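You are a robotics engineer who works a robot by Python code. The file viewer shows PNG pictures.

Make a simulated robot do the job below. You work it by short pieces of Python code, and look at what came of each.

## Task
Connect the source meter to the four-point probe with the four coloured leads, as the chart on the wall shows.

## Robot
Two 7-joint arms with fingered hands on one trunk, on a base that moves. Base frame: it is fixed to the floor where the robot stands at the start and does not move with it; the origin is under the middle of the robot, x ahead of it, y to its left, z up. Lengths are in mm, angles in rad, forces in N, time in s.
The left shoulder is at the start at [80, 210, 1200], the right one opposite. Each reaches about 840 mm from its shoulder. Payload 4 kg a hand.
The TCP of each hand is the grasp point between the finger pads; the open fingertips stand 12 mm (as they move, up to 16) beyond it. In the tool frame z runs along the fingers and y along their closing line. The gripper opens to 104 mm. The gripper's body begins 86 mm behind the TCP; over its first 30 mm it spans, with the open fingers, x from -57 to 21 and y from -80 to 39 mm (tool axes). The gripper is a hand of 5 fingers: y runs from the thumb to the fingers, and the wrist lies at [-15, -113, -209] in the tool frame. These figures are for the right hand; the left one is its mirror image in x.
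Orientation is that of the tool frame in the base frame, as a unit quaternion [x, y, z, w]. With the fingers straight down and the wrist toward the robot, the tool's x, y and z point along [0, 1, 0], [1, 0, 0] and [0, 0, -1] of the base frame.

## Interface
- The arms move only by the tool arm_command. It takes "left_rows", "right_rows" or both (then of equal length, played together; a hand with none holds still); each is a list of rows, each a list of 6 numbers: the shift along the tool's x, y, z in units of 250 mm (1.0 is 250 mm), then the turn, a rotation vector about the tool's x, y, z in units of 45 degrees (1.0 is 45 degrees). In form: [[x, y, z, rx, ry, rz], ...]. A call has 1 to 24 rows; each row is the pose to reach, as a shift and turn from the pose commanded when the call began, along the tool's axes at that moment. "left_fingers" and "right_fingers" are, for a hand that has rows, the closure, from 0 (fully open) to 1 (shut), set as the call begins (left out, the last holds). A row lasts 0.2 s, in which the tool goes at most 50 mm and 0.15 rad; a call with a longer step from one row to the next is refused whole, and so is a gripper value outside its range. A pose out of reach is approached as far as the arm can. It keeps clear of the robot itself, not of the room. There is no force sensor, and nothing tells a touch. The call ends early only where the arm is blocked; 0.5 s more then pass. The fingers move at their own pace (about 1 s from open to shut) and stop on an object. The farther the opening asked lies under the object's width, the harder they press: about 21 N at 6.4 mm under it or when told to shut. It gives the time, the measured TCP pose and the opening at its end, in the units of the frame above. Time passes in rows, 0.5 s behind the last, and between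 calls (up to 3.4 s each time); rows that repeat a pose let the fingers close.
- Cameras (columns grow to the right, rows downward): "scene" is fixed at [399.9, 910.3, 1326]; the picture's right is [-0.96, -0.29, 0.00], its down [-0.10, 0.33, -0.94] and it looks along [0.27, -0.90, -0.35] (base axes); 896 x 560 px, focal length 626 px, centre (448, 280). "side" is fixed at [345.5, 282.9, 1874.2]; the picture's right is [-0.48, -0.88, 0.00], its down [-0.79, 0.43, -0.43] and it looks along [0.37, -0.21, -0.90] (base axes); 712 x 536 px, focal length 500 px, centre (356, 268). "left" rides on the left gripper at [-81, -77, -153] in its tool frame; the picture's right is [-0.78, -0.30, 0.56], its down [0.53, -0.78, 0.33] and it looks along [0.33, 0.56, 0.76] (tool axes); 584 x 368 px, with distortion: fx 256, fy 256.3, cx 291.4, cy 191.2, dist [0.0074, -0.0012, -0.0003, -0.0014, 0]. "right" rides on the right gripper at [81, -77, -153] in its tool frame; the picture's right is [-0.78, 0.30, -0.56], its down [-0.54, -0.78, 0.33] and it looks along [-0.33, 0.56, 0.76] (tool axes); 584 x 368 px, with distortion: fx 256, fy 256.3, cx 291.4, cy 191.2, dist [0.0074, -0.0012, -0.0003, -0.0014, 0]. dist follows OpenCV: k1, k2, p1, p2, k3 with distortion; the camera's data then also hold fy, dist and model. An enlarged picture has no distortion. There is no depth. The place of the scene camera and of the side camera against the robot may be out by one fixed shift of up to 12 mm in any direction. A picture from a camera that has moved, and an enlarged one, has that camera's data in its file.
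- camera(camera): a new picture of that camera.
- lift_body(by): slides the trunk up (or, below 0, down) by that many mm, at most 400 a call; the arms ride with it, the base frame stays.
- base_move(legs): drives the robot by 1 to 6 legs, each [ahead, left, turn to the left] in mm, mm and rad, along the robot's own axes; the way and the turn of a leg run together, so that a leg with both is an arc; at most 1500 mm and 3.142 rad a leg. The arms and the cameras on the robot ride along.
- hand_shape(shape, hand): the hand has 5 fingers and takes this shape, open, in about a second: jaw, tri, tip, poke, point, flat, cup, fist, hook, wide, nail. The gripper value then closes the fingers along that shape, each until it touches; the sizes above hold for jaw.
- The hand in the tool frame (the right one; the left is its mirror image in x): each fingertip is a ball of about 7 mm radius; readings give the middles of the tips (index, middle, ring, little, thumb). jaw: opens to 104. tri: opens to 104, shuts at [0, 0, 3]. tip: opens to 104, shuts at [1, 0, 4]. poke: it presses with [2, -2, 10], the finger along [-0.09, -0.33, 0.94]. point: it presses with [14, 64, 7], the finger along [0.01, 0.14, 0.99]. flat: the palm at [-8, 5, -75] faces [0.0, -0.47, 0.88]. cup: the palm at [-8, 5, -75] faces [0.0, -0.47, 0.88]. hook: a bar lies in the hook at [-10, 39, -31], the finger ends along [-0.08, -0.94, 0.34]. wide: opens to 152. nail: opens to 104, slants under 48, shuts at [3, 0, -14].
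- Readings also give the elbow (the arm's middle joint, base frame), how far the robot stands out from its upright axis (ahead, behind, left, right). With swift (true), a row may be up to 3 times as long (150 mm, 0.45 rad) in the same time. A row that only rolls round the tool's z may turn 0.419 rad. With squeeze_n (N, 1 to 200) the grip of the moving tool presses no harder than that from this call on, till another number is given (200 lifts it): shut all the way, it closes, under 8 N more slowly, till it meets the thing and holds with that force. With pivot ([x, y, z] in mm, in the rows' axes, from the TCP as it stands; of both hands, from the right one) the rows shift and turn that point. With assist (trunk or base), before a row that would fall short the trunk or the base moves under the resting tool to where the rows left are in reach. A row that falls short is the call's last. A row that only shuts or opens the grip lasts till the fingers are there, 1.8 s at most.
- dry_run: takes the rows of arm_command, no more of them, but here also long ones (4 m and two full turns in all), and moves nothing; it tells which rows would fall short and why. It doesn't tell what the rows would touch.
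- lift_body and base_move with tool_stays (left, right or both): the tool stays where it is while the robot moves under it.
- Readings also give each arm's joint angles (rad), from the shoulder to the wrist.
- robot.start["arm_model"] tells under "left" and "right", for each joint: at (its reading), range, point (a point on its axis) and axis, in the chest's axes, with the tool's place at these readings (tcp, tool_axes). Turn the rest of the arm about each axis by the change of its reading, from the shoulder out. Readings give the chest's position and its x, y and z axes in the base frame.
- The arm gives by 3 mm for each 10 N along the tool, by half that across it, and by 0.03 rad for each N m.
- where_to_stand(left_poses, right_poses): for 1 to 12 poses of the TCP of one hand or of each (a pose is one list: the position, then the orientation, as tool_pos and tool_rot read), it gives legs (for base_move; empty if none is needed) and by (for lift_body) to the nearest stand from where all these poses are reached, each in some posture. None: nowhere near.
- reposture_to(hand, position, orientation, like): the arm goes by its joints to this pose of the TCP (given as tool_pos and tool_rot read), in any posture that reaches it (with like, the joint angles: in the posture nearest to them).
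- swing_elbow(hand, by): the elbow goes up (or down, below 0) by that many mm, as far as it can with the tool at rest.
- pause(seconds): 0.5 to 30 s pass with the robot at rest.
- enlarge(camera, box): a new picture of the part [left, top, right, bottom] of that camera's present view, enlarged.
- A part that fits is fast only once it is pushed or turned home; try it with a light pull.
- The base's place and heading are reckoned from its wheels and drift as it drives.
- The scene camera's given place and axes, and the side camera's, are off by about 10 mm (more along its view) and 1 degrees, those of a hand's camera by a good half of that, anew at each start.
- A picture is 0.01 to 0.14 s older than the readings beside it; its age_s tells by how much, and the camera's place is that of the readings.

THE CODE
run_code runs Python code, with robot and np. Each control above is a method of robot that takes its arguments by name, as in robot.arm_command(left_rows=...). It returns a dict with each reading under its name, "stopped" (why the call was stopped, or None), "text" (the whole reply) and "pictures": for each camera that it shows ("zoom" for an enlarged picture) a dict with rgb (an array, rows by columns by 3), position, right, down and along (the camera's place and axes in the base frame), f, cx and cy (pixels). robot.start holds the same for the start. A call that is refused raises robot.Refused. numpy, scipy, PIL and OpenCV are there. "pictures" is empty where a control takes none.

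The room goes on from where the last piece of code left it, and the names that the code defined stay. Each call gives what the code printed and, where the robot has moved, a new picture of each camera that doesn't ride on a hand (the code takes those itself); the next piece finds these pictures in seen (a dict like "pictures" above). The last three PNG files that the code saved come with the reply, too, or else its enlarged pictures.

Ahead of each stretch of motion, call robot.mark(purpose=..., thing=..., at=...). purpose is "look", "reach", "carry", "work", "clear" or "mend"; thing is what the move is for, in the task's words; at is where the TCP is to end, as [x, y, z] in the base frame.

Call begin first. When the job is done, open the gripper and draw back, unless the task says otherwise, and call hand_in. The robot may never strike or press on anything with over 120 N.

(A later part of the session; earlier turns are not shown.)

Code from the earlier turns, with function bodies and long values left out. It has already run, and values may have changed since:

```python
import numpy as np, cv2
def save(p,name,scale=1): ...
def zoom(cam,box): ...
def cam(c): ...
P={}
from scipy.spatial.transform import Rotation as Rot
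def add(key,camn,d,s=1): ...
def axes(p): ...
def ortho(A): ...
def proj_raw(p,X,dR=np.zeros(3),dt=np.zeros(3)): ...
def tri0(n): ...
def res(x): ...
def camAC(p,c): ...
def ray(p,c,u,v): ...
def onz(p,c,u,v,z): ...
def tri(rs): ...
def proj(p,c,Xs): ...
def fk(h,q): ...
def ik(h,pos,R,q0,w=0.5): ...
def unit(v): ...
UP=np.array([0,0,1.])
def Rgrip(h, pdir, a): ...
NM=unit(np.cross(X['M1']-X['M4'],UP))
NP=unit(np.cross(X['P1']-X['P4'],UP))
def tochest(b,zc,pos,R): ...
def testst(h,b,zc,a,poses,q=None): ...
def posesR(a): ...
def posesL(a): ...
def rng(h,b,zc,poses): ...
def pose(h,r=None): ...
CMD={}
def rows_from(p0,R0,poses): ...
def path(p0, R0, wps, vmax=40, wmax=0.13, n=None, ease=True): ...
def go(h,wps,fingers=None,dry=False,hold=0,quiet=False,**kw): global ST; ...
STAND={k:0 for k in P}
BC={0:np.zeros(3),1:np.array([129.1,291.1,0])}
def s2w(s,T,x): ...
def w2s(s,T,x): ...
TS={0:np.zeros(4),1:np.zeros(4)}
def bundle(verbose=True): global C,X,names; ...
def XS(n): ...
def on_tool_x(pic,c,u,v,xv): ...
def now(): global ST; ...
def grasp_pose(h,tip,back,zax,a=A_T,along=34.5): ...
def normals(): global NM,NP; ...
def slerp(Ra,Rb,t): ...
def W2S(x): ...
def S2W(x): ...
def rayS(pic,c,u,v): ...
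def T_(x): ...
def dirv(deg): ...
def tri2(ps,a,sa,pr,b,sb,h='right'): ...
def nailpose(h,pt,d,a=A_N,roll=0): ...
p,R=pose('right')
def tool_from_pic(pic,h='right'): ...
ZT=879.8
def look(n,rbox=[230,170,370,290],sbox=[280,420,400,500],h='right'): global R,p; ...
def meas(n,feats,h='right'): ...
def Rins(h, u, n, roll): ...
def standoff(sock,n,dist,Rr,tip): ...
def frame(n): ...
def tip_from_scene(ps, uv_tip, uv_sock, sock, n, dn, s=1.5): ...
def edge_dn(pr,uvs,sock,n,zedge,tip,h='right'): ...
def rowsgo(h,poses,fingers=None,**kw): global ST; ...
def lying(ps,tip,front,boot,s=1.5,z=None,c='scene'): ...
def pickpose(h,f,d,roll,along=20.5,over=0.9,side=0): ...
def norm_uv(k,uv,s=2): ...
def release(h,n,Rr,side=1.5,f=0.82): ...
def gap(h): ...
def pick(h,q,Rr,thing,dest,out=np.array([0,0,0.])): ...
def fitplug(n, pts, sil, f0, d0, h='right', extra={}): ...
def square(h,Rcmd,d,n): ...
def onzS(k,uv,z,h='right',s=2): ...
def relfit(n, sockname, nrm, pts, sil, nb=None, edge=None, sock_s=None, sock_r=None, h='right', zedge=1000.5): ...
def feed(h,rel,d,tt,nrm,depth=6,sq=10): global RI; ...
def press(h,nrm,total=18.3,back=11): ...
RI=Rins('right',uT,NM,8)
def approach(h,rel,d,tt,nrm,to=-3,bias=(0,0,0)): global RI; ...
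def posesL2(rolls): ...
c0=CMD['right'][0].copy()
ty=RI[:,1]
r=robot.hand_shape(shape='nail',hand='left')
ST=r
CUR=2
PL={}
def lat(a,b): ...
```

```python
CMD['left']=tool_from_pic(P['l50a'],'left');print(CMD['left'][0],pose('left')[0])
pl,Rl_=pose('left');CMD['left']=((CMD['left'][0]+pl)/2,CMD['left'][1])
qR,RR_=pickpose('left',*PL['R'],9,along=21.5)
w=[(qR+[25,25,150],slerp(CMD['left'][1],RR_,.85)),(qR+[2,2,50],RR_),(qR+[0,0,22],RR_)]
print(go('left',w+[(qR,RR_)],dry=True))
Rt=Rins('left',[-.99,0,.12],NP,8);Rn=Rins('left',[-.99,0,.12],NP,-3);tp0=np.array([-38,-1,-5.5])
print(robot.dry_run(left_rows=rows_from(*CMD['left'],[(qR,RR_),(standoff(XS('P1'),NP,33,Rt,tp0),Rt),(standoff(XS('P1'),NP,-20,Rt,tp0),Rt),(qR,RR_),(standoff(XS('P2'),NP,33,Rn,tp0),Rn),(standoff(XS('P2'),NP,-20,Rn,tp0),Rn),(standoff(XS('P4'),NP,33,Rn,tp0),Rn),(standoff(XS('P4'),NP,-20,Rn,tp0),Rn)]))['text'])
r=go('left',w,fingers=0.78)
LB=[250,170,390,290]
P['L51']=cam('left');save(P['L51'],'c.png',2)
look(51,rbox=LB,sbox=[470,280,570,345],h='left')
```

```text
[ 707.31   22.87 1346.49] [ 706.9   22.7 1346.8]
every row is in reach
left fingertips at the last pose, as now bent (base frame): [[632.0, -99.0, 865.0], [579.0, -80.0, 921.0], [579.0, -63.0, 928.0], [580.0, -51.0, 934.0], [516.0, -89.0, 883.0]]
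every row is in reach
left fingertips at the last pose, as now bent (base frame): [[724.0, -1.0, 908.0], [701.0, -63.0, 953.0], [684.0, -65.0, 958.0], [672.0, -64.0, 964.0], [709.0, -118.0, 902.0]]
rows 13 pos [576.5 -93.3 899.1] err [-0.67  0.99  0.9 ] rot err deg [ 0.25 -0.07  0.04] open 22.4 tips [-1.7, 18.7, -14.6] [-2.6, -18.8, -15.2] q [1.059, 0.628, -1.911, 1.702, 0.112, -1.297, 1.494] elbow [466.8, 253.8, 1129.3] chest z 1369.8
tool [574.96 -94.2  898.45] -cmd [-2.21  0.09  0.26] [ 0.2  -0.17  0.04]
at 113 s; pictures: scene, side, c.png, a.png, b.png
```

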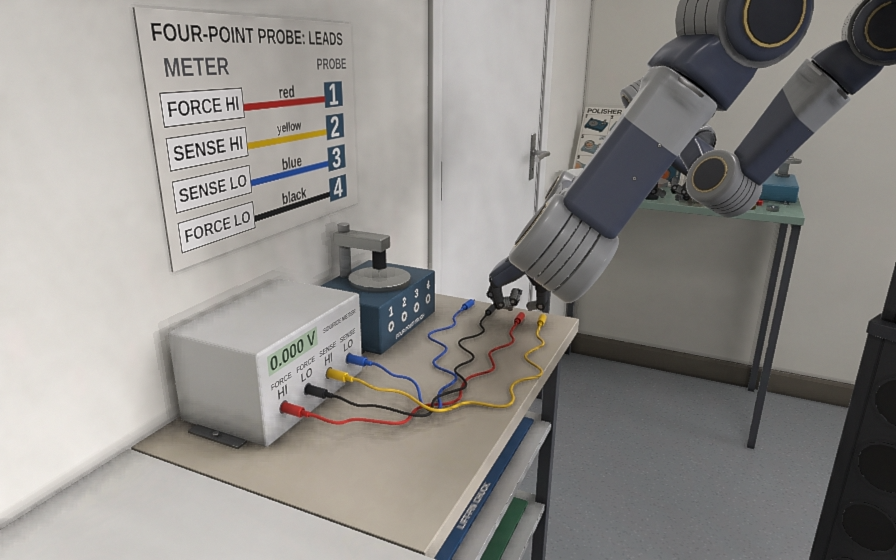

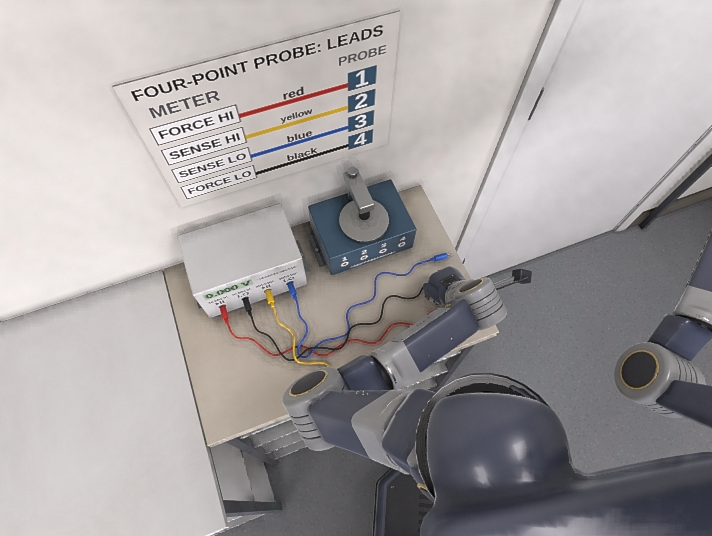

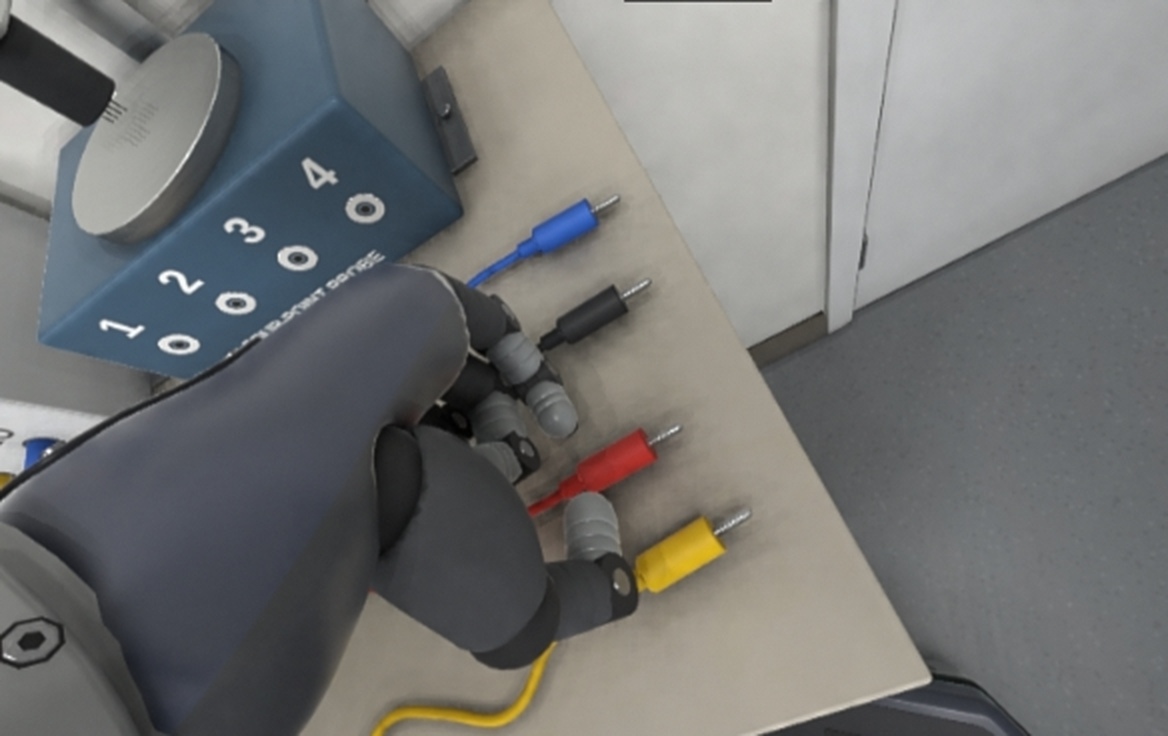

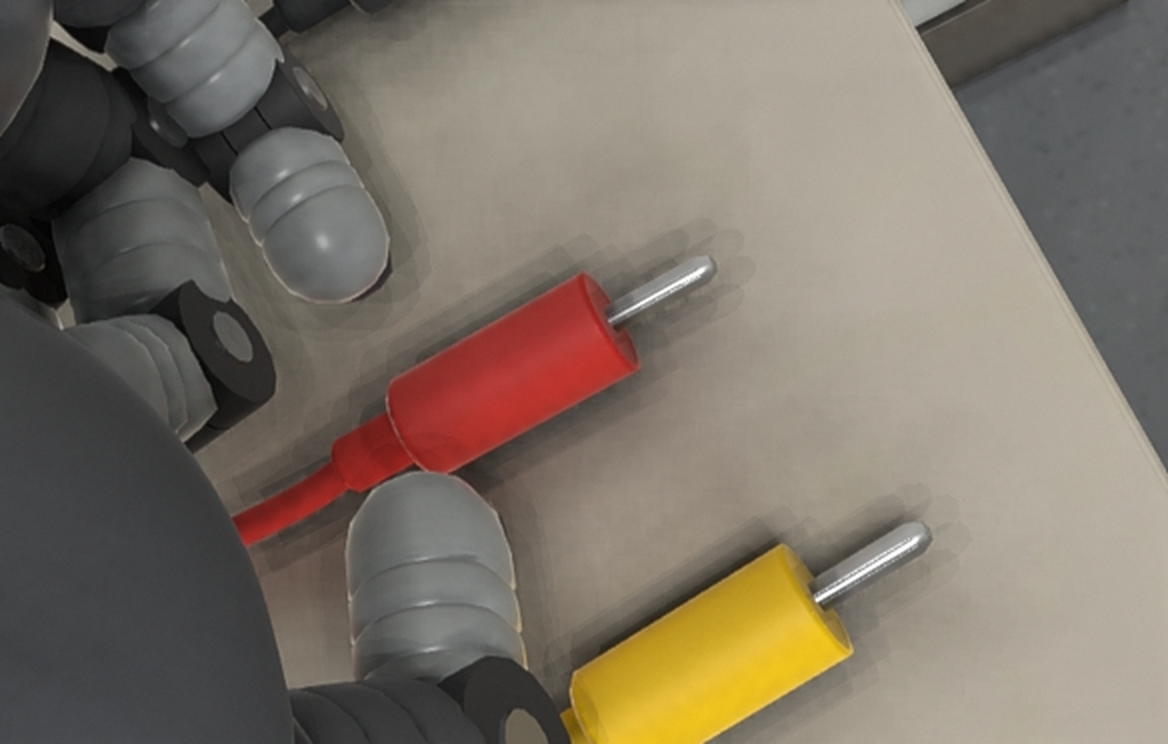

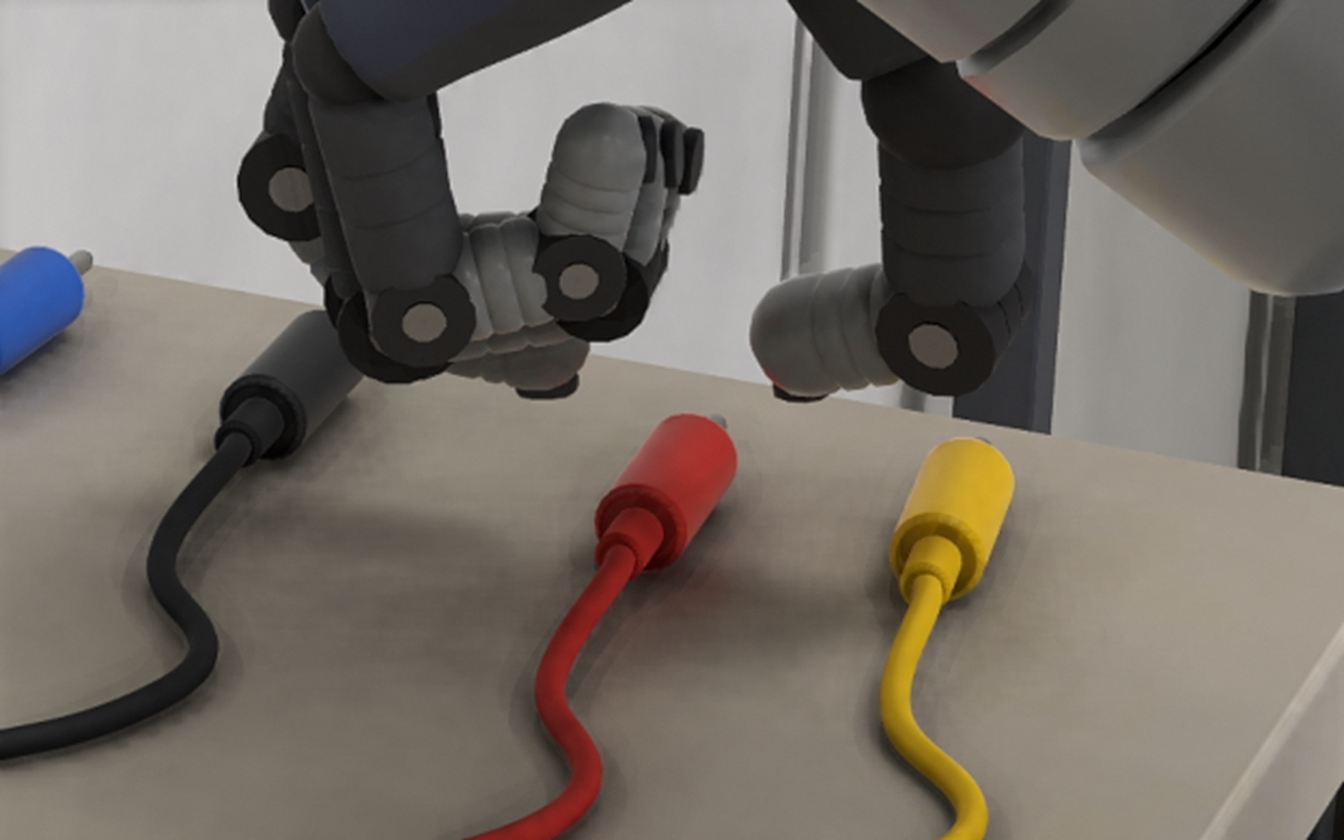

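```python
P['l51a']=zoom('left',[70,85,210,190]);P['l51b']=zoom('left',[230,85,350,190]);STAND['l51a']=2;STAND['l51b']=2
save(P['l51a'],'a.png',2);save(P['l51b'],'b.png',2)
```

```text
at 113 s; pictures: a.png, b.png
```

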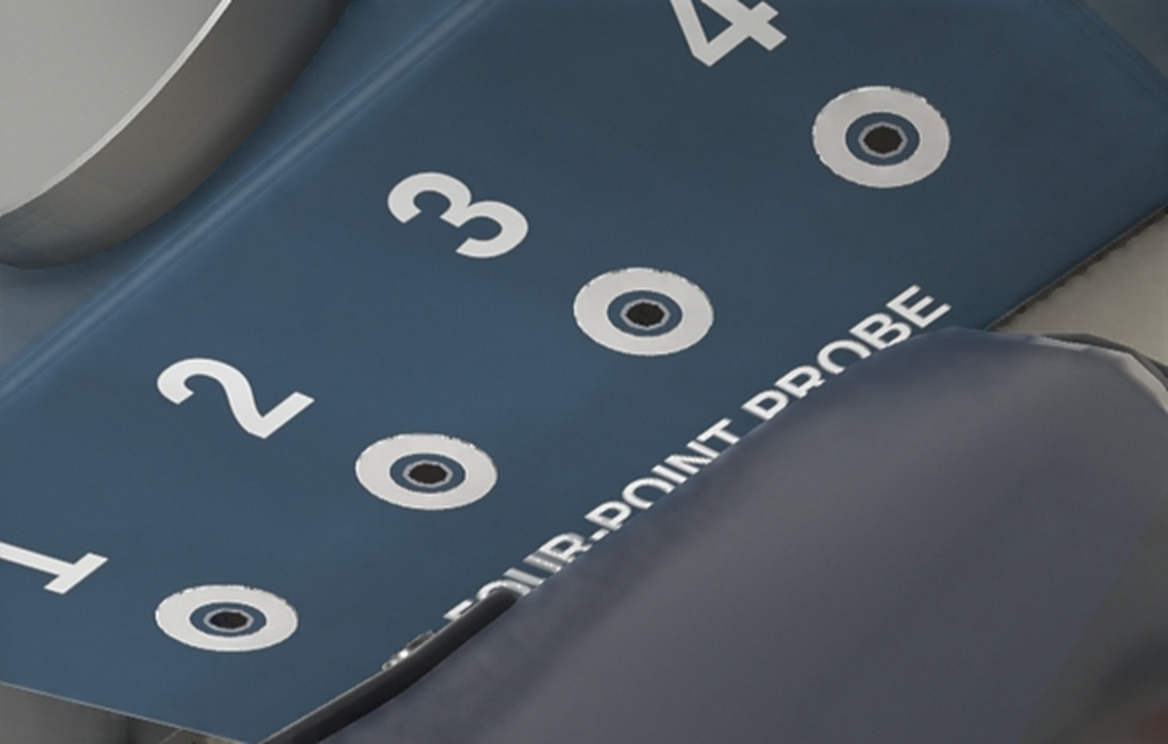

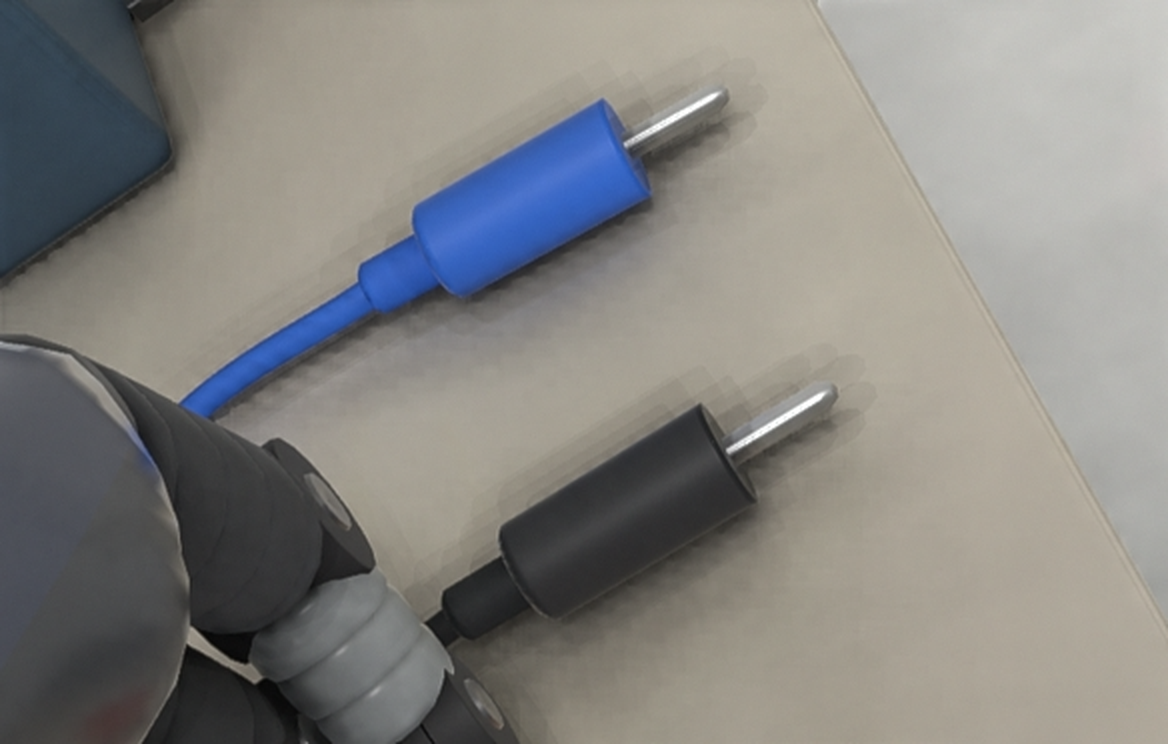

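```python
add('l51a','left',dict(P1=(227,619),P2=(426.5,472),P3=(643.5,312),P4=(881,137.5)),2)
add('l51b','left',dict(R2tB=(729,94),R2bB=(371,289),R2tK=(837,390),R2bK=(454,617)),2)
add('r51','left',dict(R2tR=(717,264),R2bR=(344,468),R2tY=(932,532)),2)
add('s51','scene',dict(R2bR=(620,555),R2bY=(926,583),R2bK=(238,441)),1.5)
bundle();normals();F=frame(NP)
for k in ['P1','P2','P3','P4','R2tR','R2bR','R2tY','R2bY','R2tB','R2bB','R2tK','R2bK']:
    print(k,np.round(XS(k),1))
print(NP,PL,qR,CMD['left'])
import inspect
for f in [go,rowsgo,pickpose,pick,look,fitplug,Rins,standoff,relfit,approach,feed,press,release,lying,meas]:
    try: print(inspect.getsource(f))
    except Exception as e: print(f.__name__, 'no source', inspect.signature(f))
```

```text
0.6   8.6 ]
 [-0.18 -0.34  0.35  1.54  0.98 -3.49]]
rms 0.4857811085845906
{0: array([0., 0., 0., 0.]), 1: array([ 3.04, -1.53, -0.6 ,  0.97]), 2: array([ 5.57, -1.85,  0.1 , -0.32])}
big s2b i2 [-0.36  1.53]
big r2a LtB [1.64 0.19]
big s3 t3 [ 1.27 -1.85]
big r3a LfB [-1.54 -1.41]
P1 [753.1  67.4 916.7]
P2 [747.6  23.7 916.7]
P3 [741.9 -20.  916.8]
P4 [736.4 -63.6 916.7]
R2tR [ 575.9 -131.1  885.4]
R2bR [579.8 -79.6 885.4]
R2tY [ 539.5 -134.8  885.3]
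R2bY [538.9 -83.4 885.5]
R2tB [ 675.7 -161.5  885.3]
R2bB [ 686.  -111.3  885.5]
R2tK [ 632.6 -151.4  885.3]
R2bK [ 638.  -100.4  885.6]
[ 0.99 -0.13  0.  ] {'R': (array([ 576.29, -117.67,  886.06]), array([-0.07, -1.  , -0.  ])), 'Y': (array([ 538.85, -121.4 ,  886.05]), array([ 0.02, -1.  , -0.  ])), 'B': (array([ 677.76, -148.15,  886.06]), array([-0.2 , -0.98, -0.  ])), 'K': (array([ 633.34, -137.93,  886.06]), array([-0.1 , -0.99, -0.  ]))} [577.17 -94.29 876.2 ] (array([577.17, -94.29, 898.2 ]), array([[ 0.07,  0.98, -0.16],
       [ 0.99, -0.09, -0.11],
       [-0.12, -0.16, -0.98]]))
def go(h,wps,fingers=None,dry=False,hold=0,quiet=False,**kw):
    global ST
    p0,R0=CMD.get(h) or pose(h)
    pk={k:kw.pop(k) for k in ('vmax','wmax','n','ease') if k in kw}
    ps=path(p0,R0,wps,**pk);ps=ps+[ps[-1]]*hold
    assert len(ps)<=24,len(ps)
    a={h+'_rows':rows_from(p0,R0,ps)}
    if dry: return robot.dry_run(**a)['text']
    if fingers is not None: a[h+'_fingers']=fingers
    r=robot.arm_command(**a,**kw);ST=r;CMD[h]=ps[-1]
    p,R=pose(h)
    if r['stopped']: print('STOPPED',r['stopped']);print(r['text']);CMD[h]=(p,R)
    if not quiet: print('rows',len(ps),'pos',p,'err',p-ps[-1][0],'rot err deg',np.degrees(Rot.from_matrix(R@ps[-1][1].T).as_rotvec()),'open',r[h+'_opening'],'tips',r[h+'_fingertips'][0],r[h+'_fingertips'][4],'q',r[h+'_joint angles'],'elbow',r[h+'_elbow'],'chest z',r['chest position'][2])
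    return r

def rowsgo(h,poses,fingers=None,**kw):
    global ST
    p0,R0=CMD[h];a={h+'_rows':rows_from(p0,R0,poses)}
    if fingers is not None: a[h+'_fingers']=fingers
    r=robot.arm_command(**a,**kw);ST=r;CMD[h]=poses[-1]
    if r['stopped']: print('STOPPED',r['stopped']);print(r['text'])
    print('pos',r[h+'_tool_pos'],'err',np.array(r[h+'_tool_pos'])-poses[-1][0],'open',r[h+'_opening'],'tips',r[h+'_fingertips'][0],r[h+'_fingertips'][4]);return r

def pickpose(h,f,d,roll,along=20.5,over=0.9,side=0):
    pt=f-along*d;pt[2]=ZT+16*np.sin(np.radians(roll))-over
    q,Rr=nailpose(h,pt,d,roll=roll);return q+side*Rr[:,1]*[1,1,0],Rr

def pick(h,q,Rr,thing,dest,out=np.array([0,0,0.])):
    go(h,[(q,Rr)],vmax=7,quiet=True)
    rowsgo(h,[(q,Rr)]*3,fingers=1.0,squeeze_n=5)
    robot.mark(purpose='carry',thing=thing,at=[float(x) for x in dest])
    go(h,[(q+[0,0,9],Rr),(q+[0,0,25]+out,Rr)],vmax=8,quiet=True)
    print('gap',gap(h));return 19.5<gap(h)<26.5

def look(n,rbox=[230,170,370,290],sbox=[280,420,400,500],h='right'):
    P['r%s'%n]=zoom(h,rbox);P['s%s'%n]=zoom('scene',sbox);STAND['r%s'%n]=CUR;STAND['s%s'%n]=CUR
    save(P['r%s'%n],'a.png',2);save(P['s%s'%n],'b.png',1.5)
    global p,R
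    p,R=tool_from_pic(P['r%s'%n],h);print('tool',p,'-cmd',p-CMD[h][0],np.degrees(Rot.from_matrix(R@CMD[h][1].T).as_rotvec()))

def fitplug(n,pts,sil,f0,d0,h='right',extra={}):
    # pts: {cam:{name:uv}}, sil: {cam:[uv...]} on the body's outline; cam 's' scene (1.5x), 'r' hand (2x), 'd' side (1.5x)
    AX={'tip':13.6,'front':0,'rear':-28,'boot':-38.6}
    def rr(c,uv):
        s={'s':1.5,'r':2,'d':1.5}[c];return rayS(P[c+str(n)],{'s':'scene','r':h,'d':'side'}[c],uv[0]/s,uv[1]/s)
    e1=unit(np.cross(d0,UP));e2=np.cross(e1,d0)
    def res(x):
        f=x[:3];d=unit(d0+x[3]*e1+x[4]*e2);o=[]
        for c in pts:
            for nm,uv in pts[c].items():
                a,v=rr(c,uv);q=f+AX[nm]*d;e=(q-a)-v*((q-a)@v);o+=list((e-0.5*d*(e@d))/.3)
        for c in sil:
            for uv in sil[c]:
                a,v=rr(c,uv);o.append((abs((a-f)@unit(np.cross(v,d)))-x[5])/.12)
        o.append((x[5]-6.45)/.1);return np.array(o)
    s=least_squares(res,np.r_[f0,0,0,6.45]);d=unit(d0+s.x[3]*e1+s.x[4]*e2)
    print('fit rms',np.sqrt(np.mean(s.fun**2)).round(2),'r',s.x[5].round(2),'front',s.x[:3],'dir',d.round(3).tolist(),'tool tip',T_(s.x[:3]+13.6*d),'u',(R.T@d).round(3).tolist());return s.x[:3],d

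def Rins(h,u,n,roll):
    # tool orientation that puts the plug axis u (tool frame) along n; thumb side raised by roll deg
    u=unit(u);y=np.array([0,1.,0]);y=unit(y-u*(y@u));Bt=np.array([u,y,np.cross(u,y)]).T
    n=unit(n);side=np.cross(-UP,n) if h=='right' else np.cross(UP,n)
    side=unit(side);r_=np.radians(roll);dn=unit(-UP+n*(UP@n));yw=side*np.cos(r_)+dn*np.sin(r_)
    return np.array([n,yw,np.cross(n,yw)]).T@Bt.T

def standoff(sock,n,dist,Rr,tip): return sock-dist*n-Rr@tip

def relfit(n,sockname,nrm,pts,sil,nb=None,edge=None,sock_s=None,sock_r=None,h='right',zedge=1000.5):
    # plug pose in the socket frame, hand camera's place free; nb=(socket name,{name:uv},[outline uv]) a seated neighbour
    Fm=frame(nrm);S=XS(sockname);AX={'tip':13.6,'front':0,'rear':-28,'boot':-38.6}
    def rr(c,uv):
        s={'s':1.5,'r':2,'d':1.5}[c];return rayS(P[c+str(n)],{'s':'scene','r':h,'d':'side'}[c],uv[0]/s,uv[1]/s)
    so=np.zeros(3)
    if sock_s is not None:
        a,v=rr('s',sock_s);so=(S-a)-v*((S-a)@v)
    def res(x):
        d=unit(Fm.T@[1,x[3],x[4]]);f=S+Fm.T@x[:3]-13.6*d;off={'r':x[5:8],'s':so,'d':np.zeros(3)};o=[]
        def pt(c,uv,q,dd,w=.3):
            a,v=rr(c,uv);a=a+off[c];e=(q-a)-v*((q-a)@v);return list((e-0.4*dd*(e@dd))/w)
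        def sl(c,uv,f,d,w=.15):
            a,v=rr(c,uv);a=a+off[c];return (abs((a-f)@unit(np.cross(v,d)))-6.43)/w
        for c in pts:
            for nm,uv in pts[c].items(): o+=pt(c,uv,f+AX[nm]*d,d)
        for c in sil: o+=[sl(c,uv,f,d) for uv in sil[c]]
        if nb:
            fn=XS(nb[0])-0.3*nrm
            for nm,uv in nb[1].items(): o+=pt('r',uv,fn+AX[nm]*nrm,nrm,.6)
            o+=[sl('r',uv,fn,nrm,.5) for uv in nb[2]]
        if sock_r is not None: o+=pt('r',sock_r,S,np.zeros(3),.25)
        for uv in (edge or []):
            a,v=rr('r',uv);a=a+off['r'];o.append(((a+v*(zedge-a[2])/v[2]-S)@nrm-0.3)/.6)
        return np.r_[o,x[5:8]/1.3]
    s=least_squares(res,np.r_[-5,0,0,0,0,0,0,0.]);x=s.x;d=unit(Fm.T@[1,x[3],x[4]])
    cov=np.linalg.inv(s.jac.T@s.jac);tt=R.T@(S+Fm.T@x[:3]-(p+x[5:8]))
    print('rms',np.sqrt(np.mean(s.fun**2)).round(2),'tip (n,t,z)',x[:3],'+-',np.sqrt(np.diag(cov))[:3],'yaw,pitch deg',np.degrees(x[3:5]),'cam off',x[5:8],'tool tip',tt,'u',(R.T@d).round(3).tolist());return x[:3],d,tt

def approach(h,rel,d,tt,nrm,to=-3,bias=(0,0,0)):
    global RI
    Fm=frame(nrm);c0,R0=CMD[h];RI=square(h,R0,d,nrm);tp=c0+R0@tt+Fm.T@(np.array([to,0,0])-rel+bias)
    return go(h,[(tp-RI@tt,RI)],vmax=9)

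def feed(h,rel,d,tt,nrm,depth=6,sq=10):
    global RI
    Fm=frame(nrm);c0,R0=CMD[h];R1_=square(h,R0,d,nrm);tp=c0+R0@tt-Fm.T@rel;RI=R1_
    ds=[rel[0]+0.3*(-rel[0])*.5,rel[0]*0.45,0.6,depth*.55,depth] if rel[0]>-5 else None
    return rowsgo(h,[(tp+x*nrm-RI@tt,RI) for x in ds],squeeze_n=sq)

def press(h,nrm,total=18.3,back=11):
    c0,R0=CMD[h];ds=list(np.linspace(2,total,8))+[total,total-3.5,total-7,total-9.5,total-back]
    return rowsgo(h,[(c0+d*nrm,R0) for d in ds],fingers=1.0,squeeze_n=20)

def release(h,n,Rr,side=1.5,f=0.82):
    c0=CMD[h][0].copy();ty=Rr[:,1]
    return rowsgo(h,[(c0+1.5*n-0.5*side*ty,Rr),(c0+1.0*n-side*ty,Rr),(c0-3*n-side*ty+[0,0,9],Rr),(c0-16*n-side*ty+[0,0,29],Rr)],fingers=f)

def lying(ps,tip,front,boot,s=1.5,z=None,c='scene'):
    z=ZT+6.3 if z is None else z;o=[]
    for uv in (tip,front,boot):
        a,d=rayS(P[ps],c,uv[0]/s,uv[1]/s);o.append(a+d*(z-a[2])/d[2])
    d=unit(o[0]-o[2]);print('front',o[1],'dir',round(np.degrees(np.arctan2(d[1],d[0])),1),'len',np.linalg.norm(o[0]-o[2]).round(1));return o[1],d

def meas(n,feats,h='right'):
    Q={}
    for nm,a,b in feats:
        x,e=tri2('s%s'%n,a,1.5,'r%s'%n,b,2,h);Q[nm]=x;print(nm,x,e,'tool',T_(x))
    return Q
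at 113 s; pictures: none, as the robot has not moved
```

```python
for c in 'RYBK':
    t,b=XS('R2t'+c),XS('R2b'+c);d=t-b;d[2]=0;d=unit(d);f=0.5*((t-13.6*d)+(b+38.4*d));f[2]=ZT+6.3;PL[c]=(f,d);print(c,f,np.degrees(np.arctan2(d[1],d[0])))
q2,R2_=pickpose('left',*PL['R'],9,along=21.5);print(q2,qR,np.degrees(Rot.from_matrix(R2_@RR_.T).as_rotvec()))
qR=0.5*(qR+q2)
robot.mark(purpose='reach',thing='red lead, probe end',at=[float(x) for x in qR])
ok=pick('left',qR,RR_,'red lead, probe end',XS('P1')-40*NP)
LB=[250,170,390,290]
look(52,LB,[470,270,570,345],h='left')
```

```text
R [ 576.9  -117.73  886.1 ] -94.3325296907433
Y [ 539.31 -121.5   886.1 ] -89.33289090275025
B [ 678.4  -148.57  886.1 ] -101.60287127987785
K [ 633.99 -138.24  886.1 ] -96.03668990898305
[577.89 -94.36 876.2 ] [577.17 -94.29 876.2 ] [-0.   -0.   -0.26]
pos [574.6, -94.2, 877.6] err [-2.93  0.12  1.4 ] open 6.7 tips [-4.2, 9.8, -13.4] [-2.3, -12.5, -14.9]
gap 22.3
tool [576.25 -94.33 901.24] -cmd [-1.28 -0.01  0.04] [ 0.16 -0.21  0.04]
at 117 s; pictures: scene, side, a.png, b.png
```

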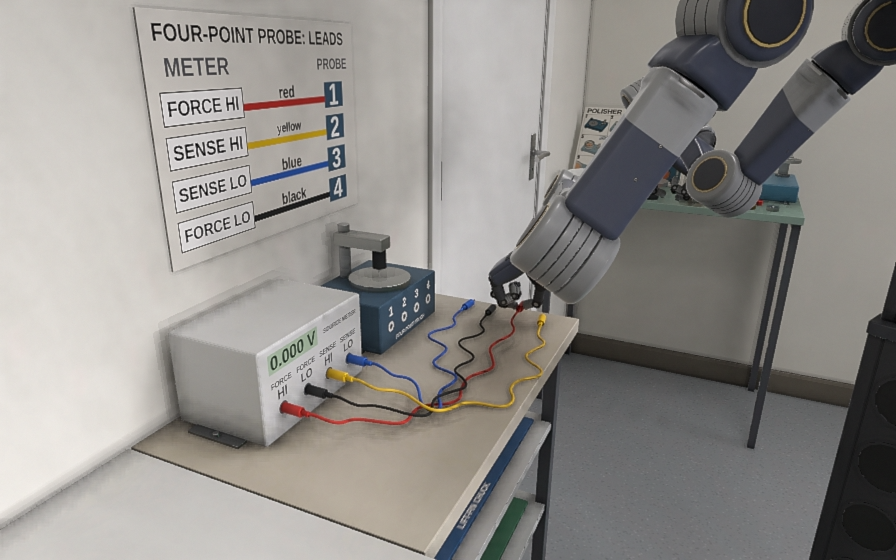

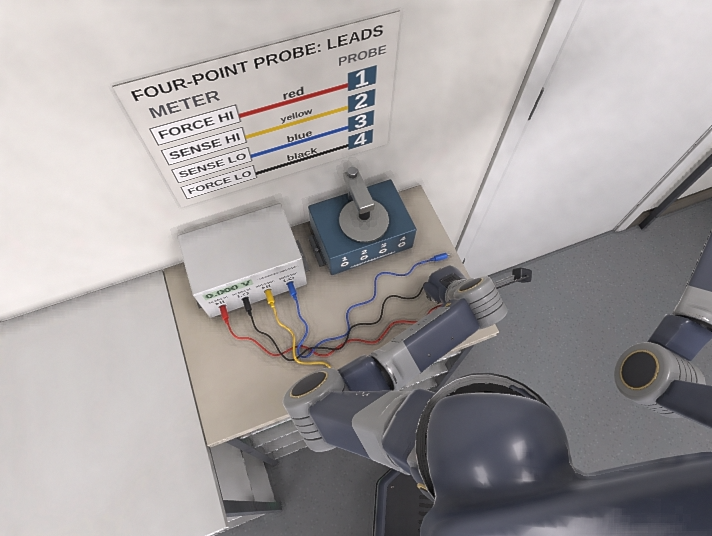

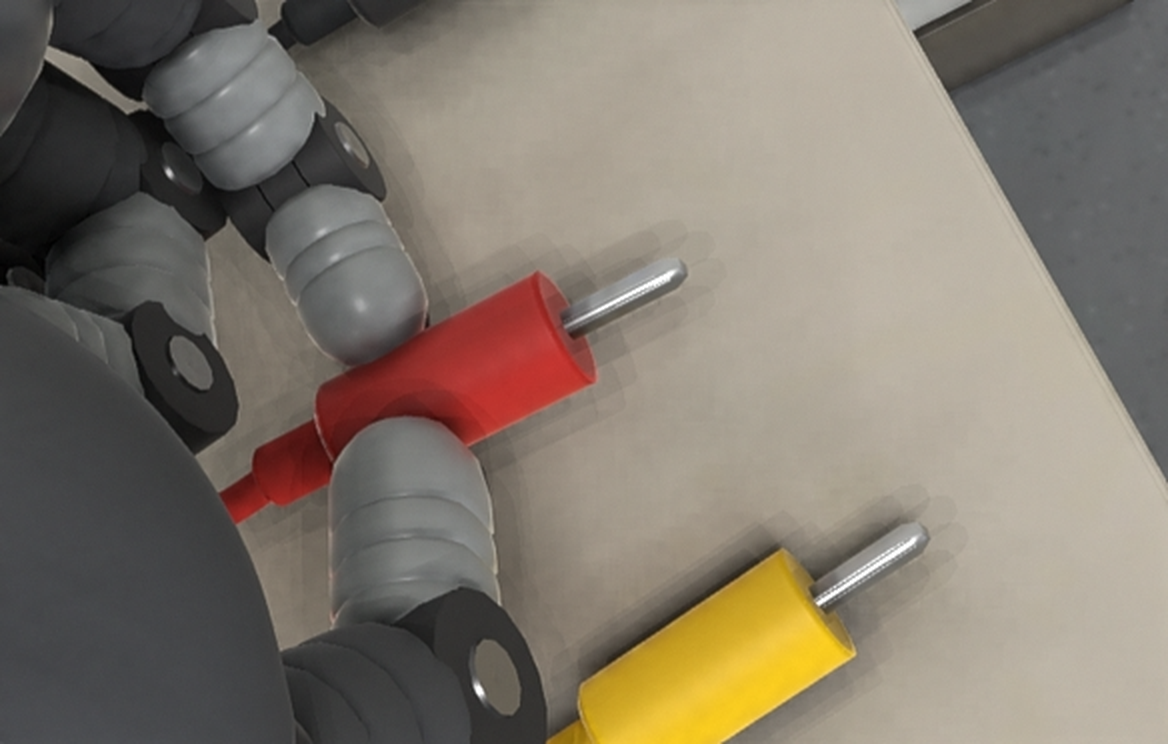

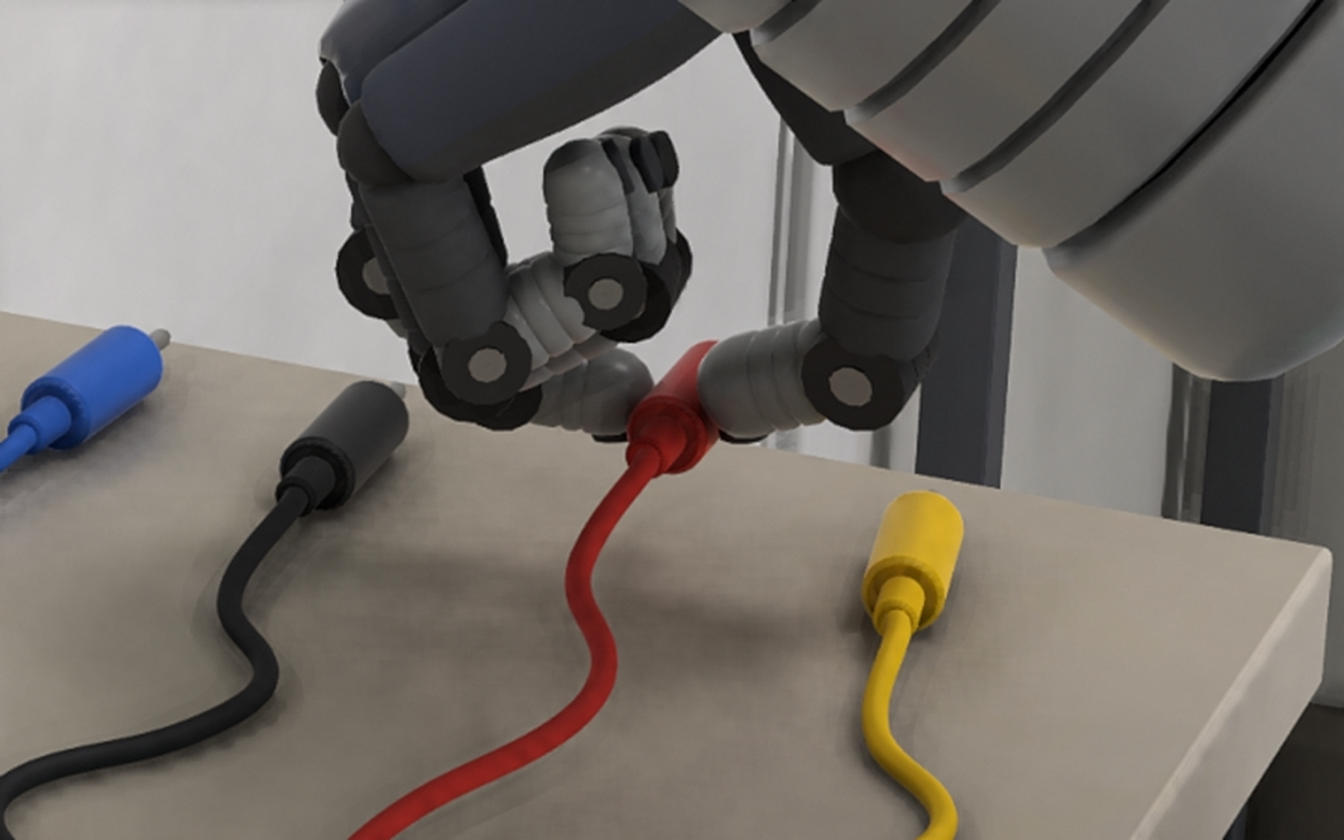

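```python
f,d=fitplug(52,dict(r=dict(tip=(686,267),front=(567,326.5),boot=(264,477)),s=dict(boot=(645,458),rear=(667,433))),dict(r=[(480,301),(520,281),(540,410),(480,441)],s=[(672,371)]),PL['R'][0]+[0,0,25],PL['R'][1],h='left')
u=R.T@d;tt=T_(f+13.6*d)
RI=Rins('left',u,NP,8)
so=standoff(XS('P1'),NP,33,RI,tt);print(so,RI)
c0,R0=CMD['left']
print(np.degrees(Rot.from_matrix(RI@R0.T).as_rotvec()))
print(ST['left_joint angles'],ST['left_elbow'])
```

```text
fit rms 0.92 r 6.51 front [ 574.92 -116.74  905.78] dir [-0.079, -0.992, -0.096] tool tip [-36.12   0.3    1.04] u [-0.977, 0.024, 0.213]
[685.15  75.77 910.04] [[-0.97  0.15  0.19]
 [ 0.12  0.98 -0.17]
 [-0.21 -0.14 -0.97]]
[-4.   -4.44 87.19]
[1.061, 0.621, -1.897, 1.705, 0.112, -1.304, 1.48] [466.7, 251.6, 1128.1]
at 117 s; pictures: none, as the robot has not moved
```

```python
robot.mark(purpose='carry',thing='red lead, probe end',at=[float(x) for x in so])
c0,R0=CMD['left']
wps=[(np.array([588,-72,922.]),slerp(R0,RI,.17)),(np.array([625,15,930.]),slerp(R0,RI,.58)),(np.array([665,70,916.]),slerp(R0,RI,.93)),(so,RI)]
print(go('left',wps,dry=True,vmax=28))
go('left',wps,fingers=1.0,squeeze_n=10,vmax=28)
print(gap('left'))
look(53,LB,[375,285,465,355],h='left')
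```

```text
every row is in reach
left fingertips at the last pose, as now bent (base frame): [[686.0, 88.0, 922.0], [663.0, 85.0, 963.0], [645.0, 84.0, 966.0], [633.0, 86.0, 969.0], [681.0, 66.0, 927.0]]
rows 13 pos [682.6  76.3 911.2] err [-2.55  0.53  1.16] rot err deg [-0.05  0.22 -0.05] open 6.1 tips [-5.0, 9.2, -12.9] [-2.3, -12.5, -14.9] q [1.101, 0.459, -1.377, 1.513, -0.066, -1.784, 2.293] elbow [417.2, 234.4, 1098.4] chest z 1370.1
21.7
tool [684.31  77.49 911.69] -cmd [-0.84  1.72  1.65] [0.   0.1  0.01]
at 120 s; pictures: scene, side, a.png, b.png
```

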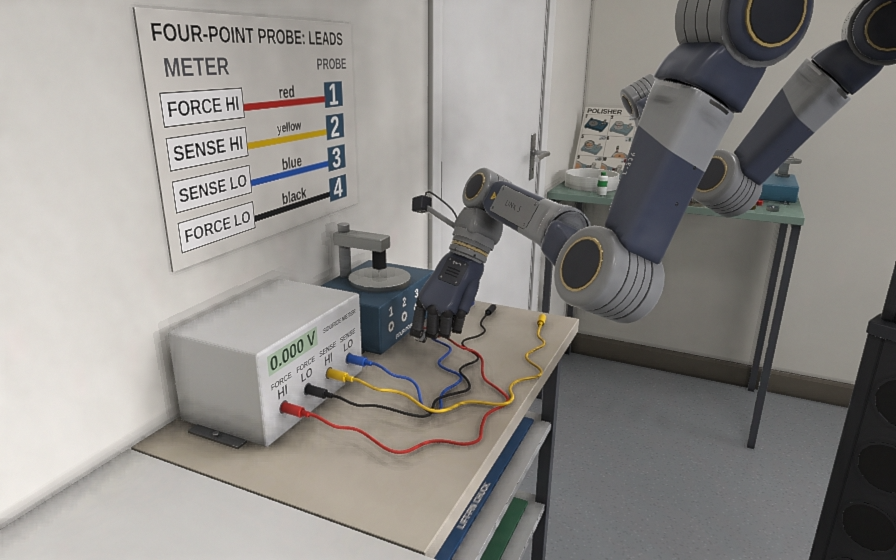

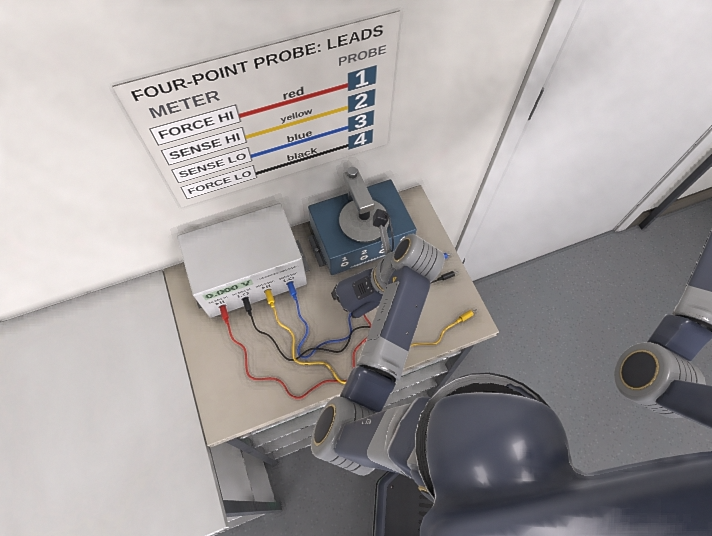

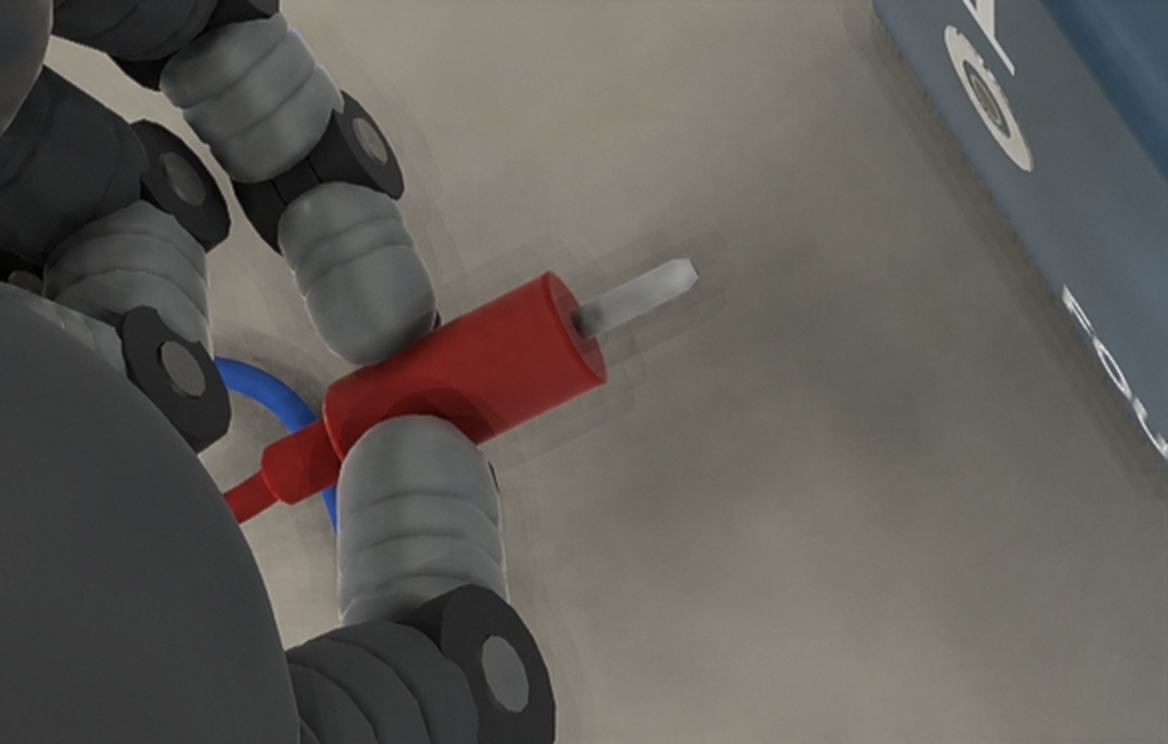

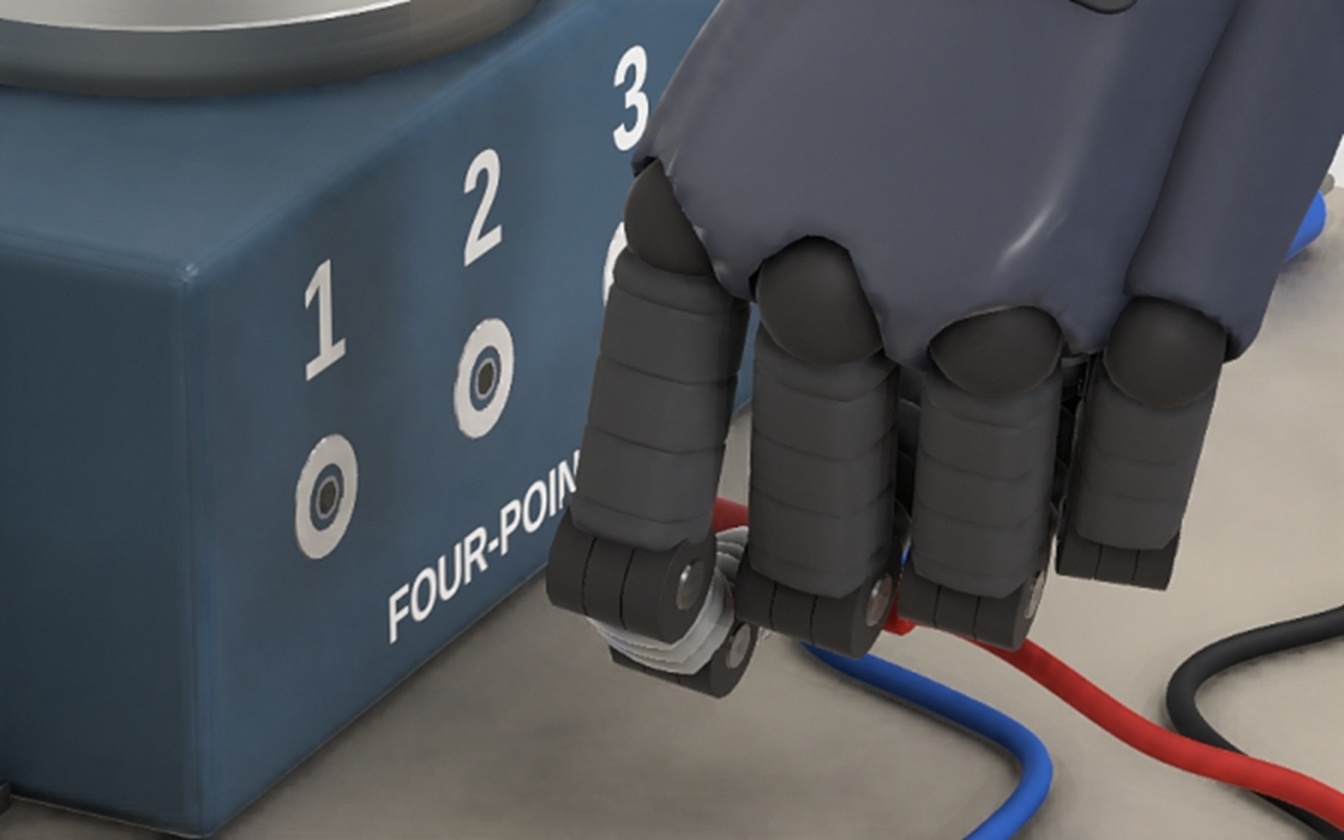

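```python
P['d53']=zoom('side',[325,245,395,305]);STAND['d53']=CUR;save(P['d53'],'a.png',1.5)
P['r53w']=zoom('left',[230,120,470,320]);STAND['r53w']=CUR;save(P['r53w'],'b.png',2)
print(P['d53']['rgb'].shape,P['r53w']['rgb'].shape)
```

```text
(536, 712, 3) (372, 584, 3)
at 120 s; pictures: a.png, b.png
```

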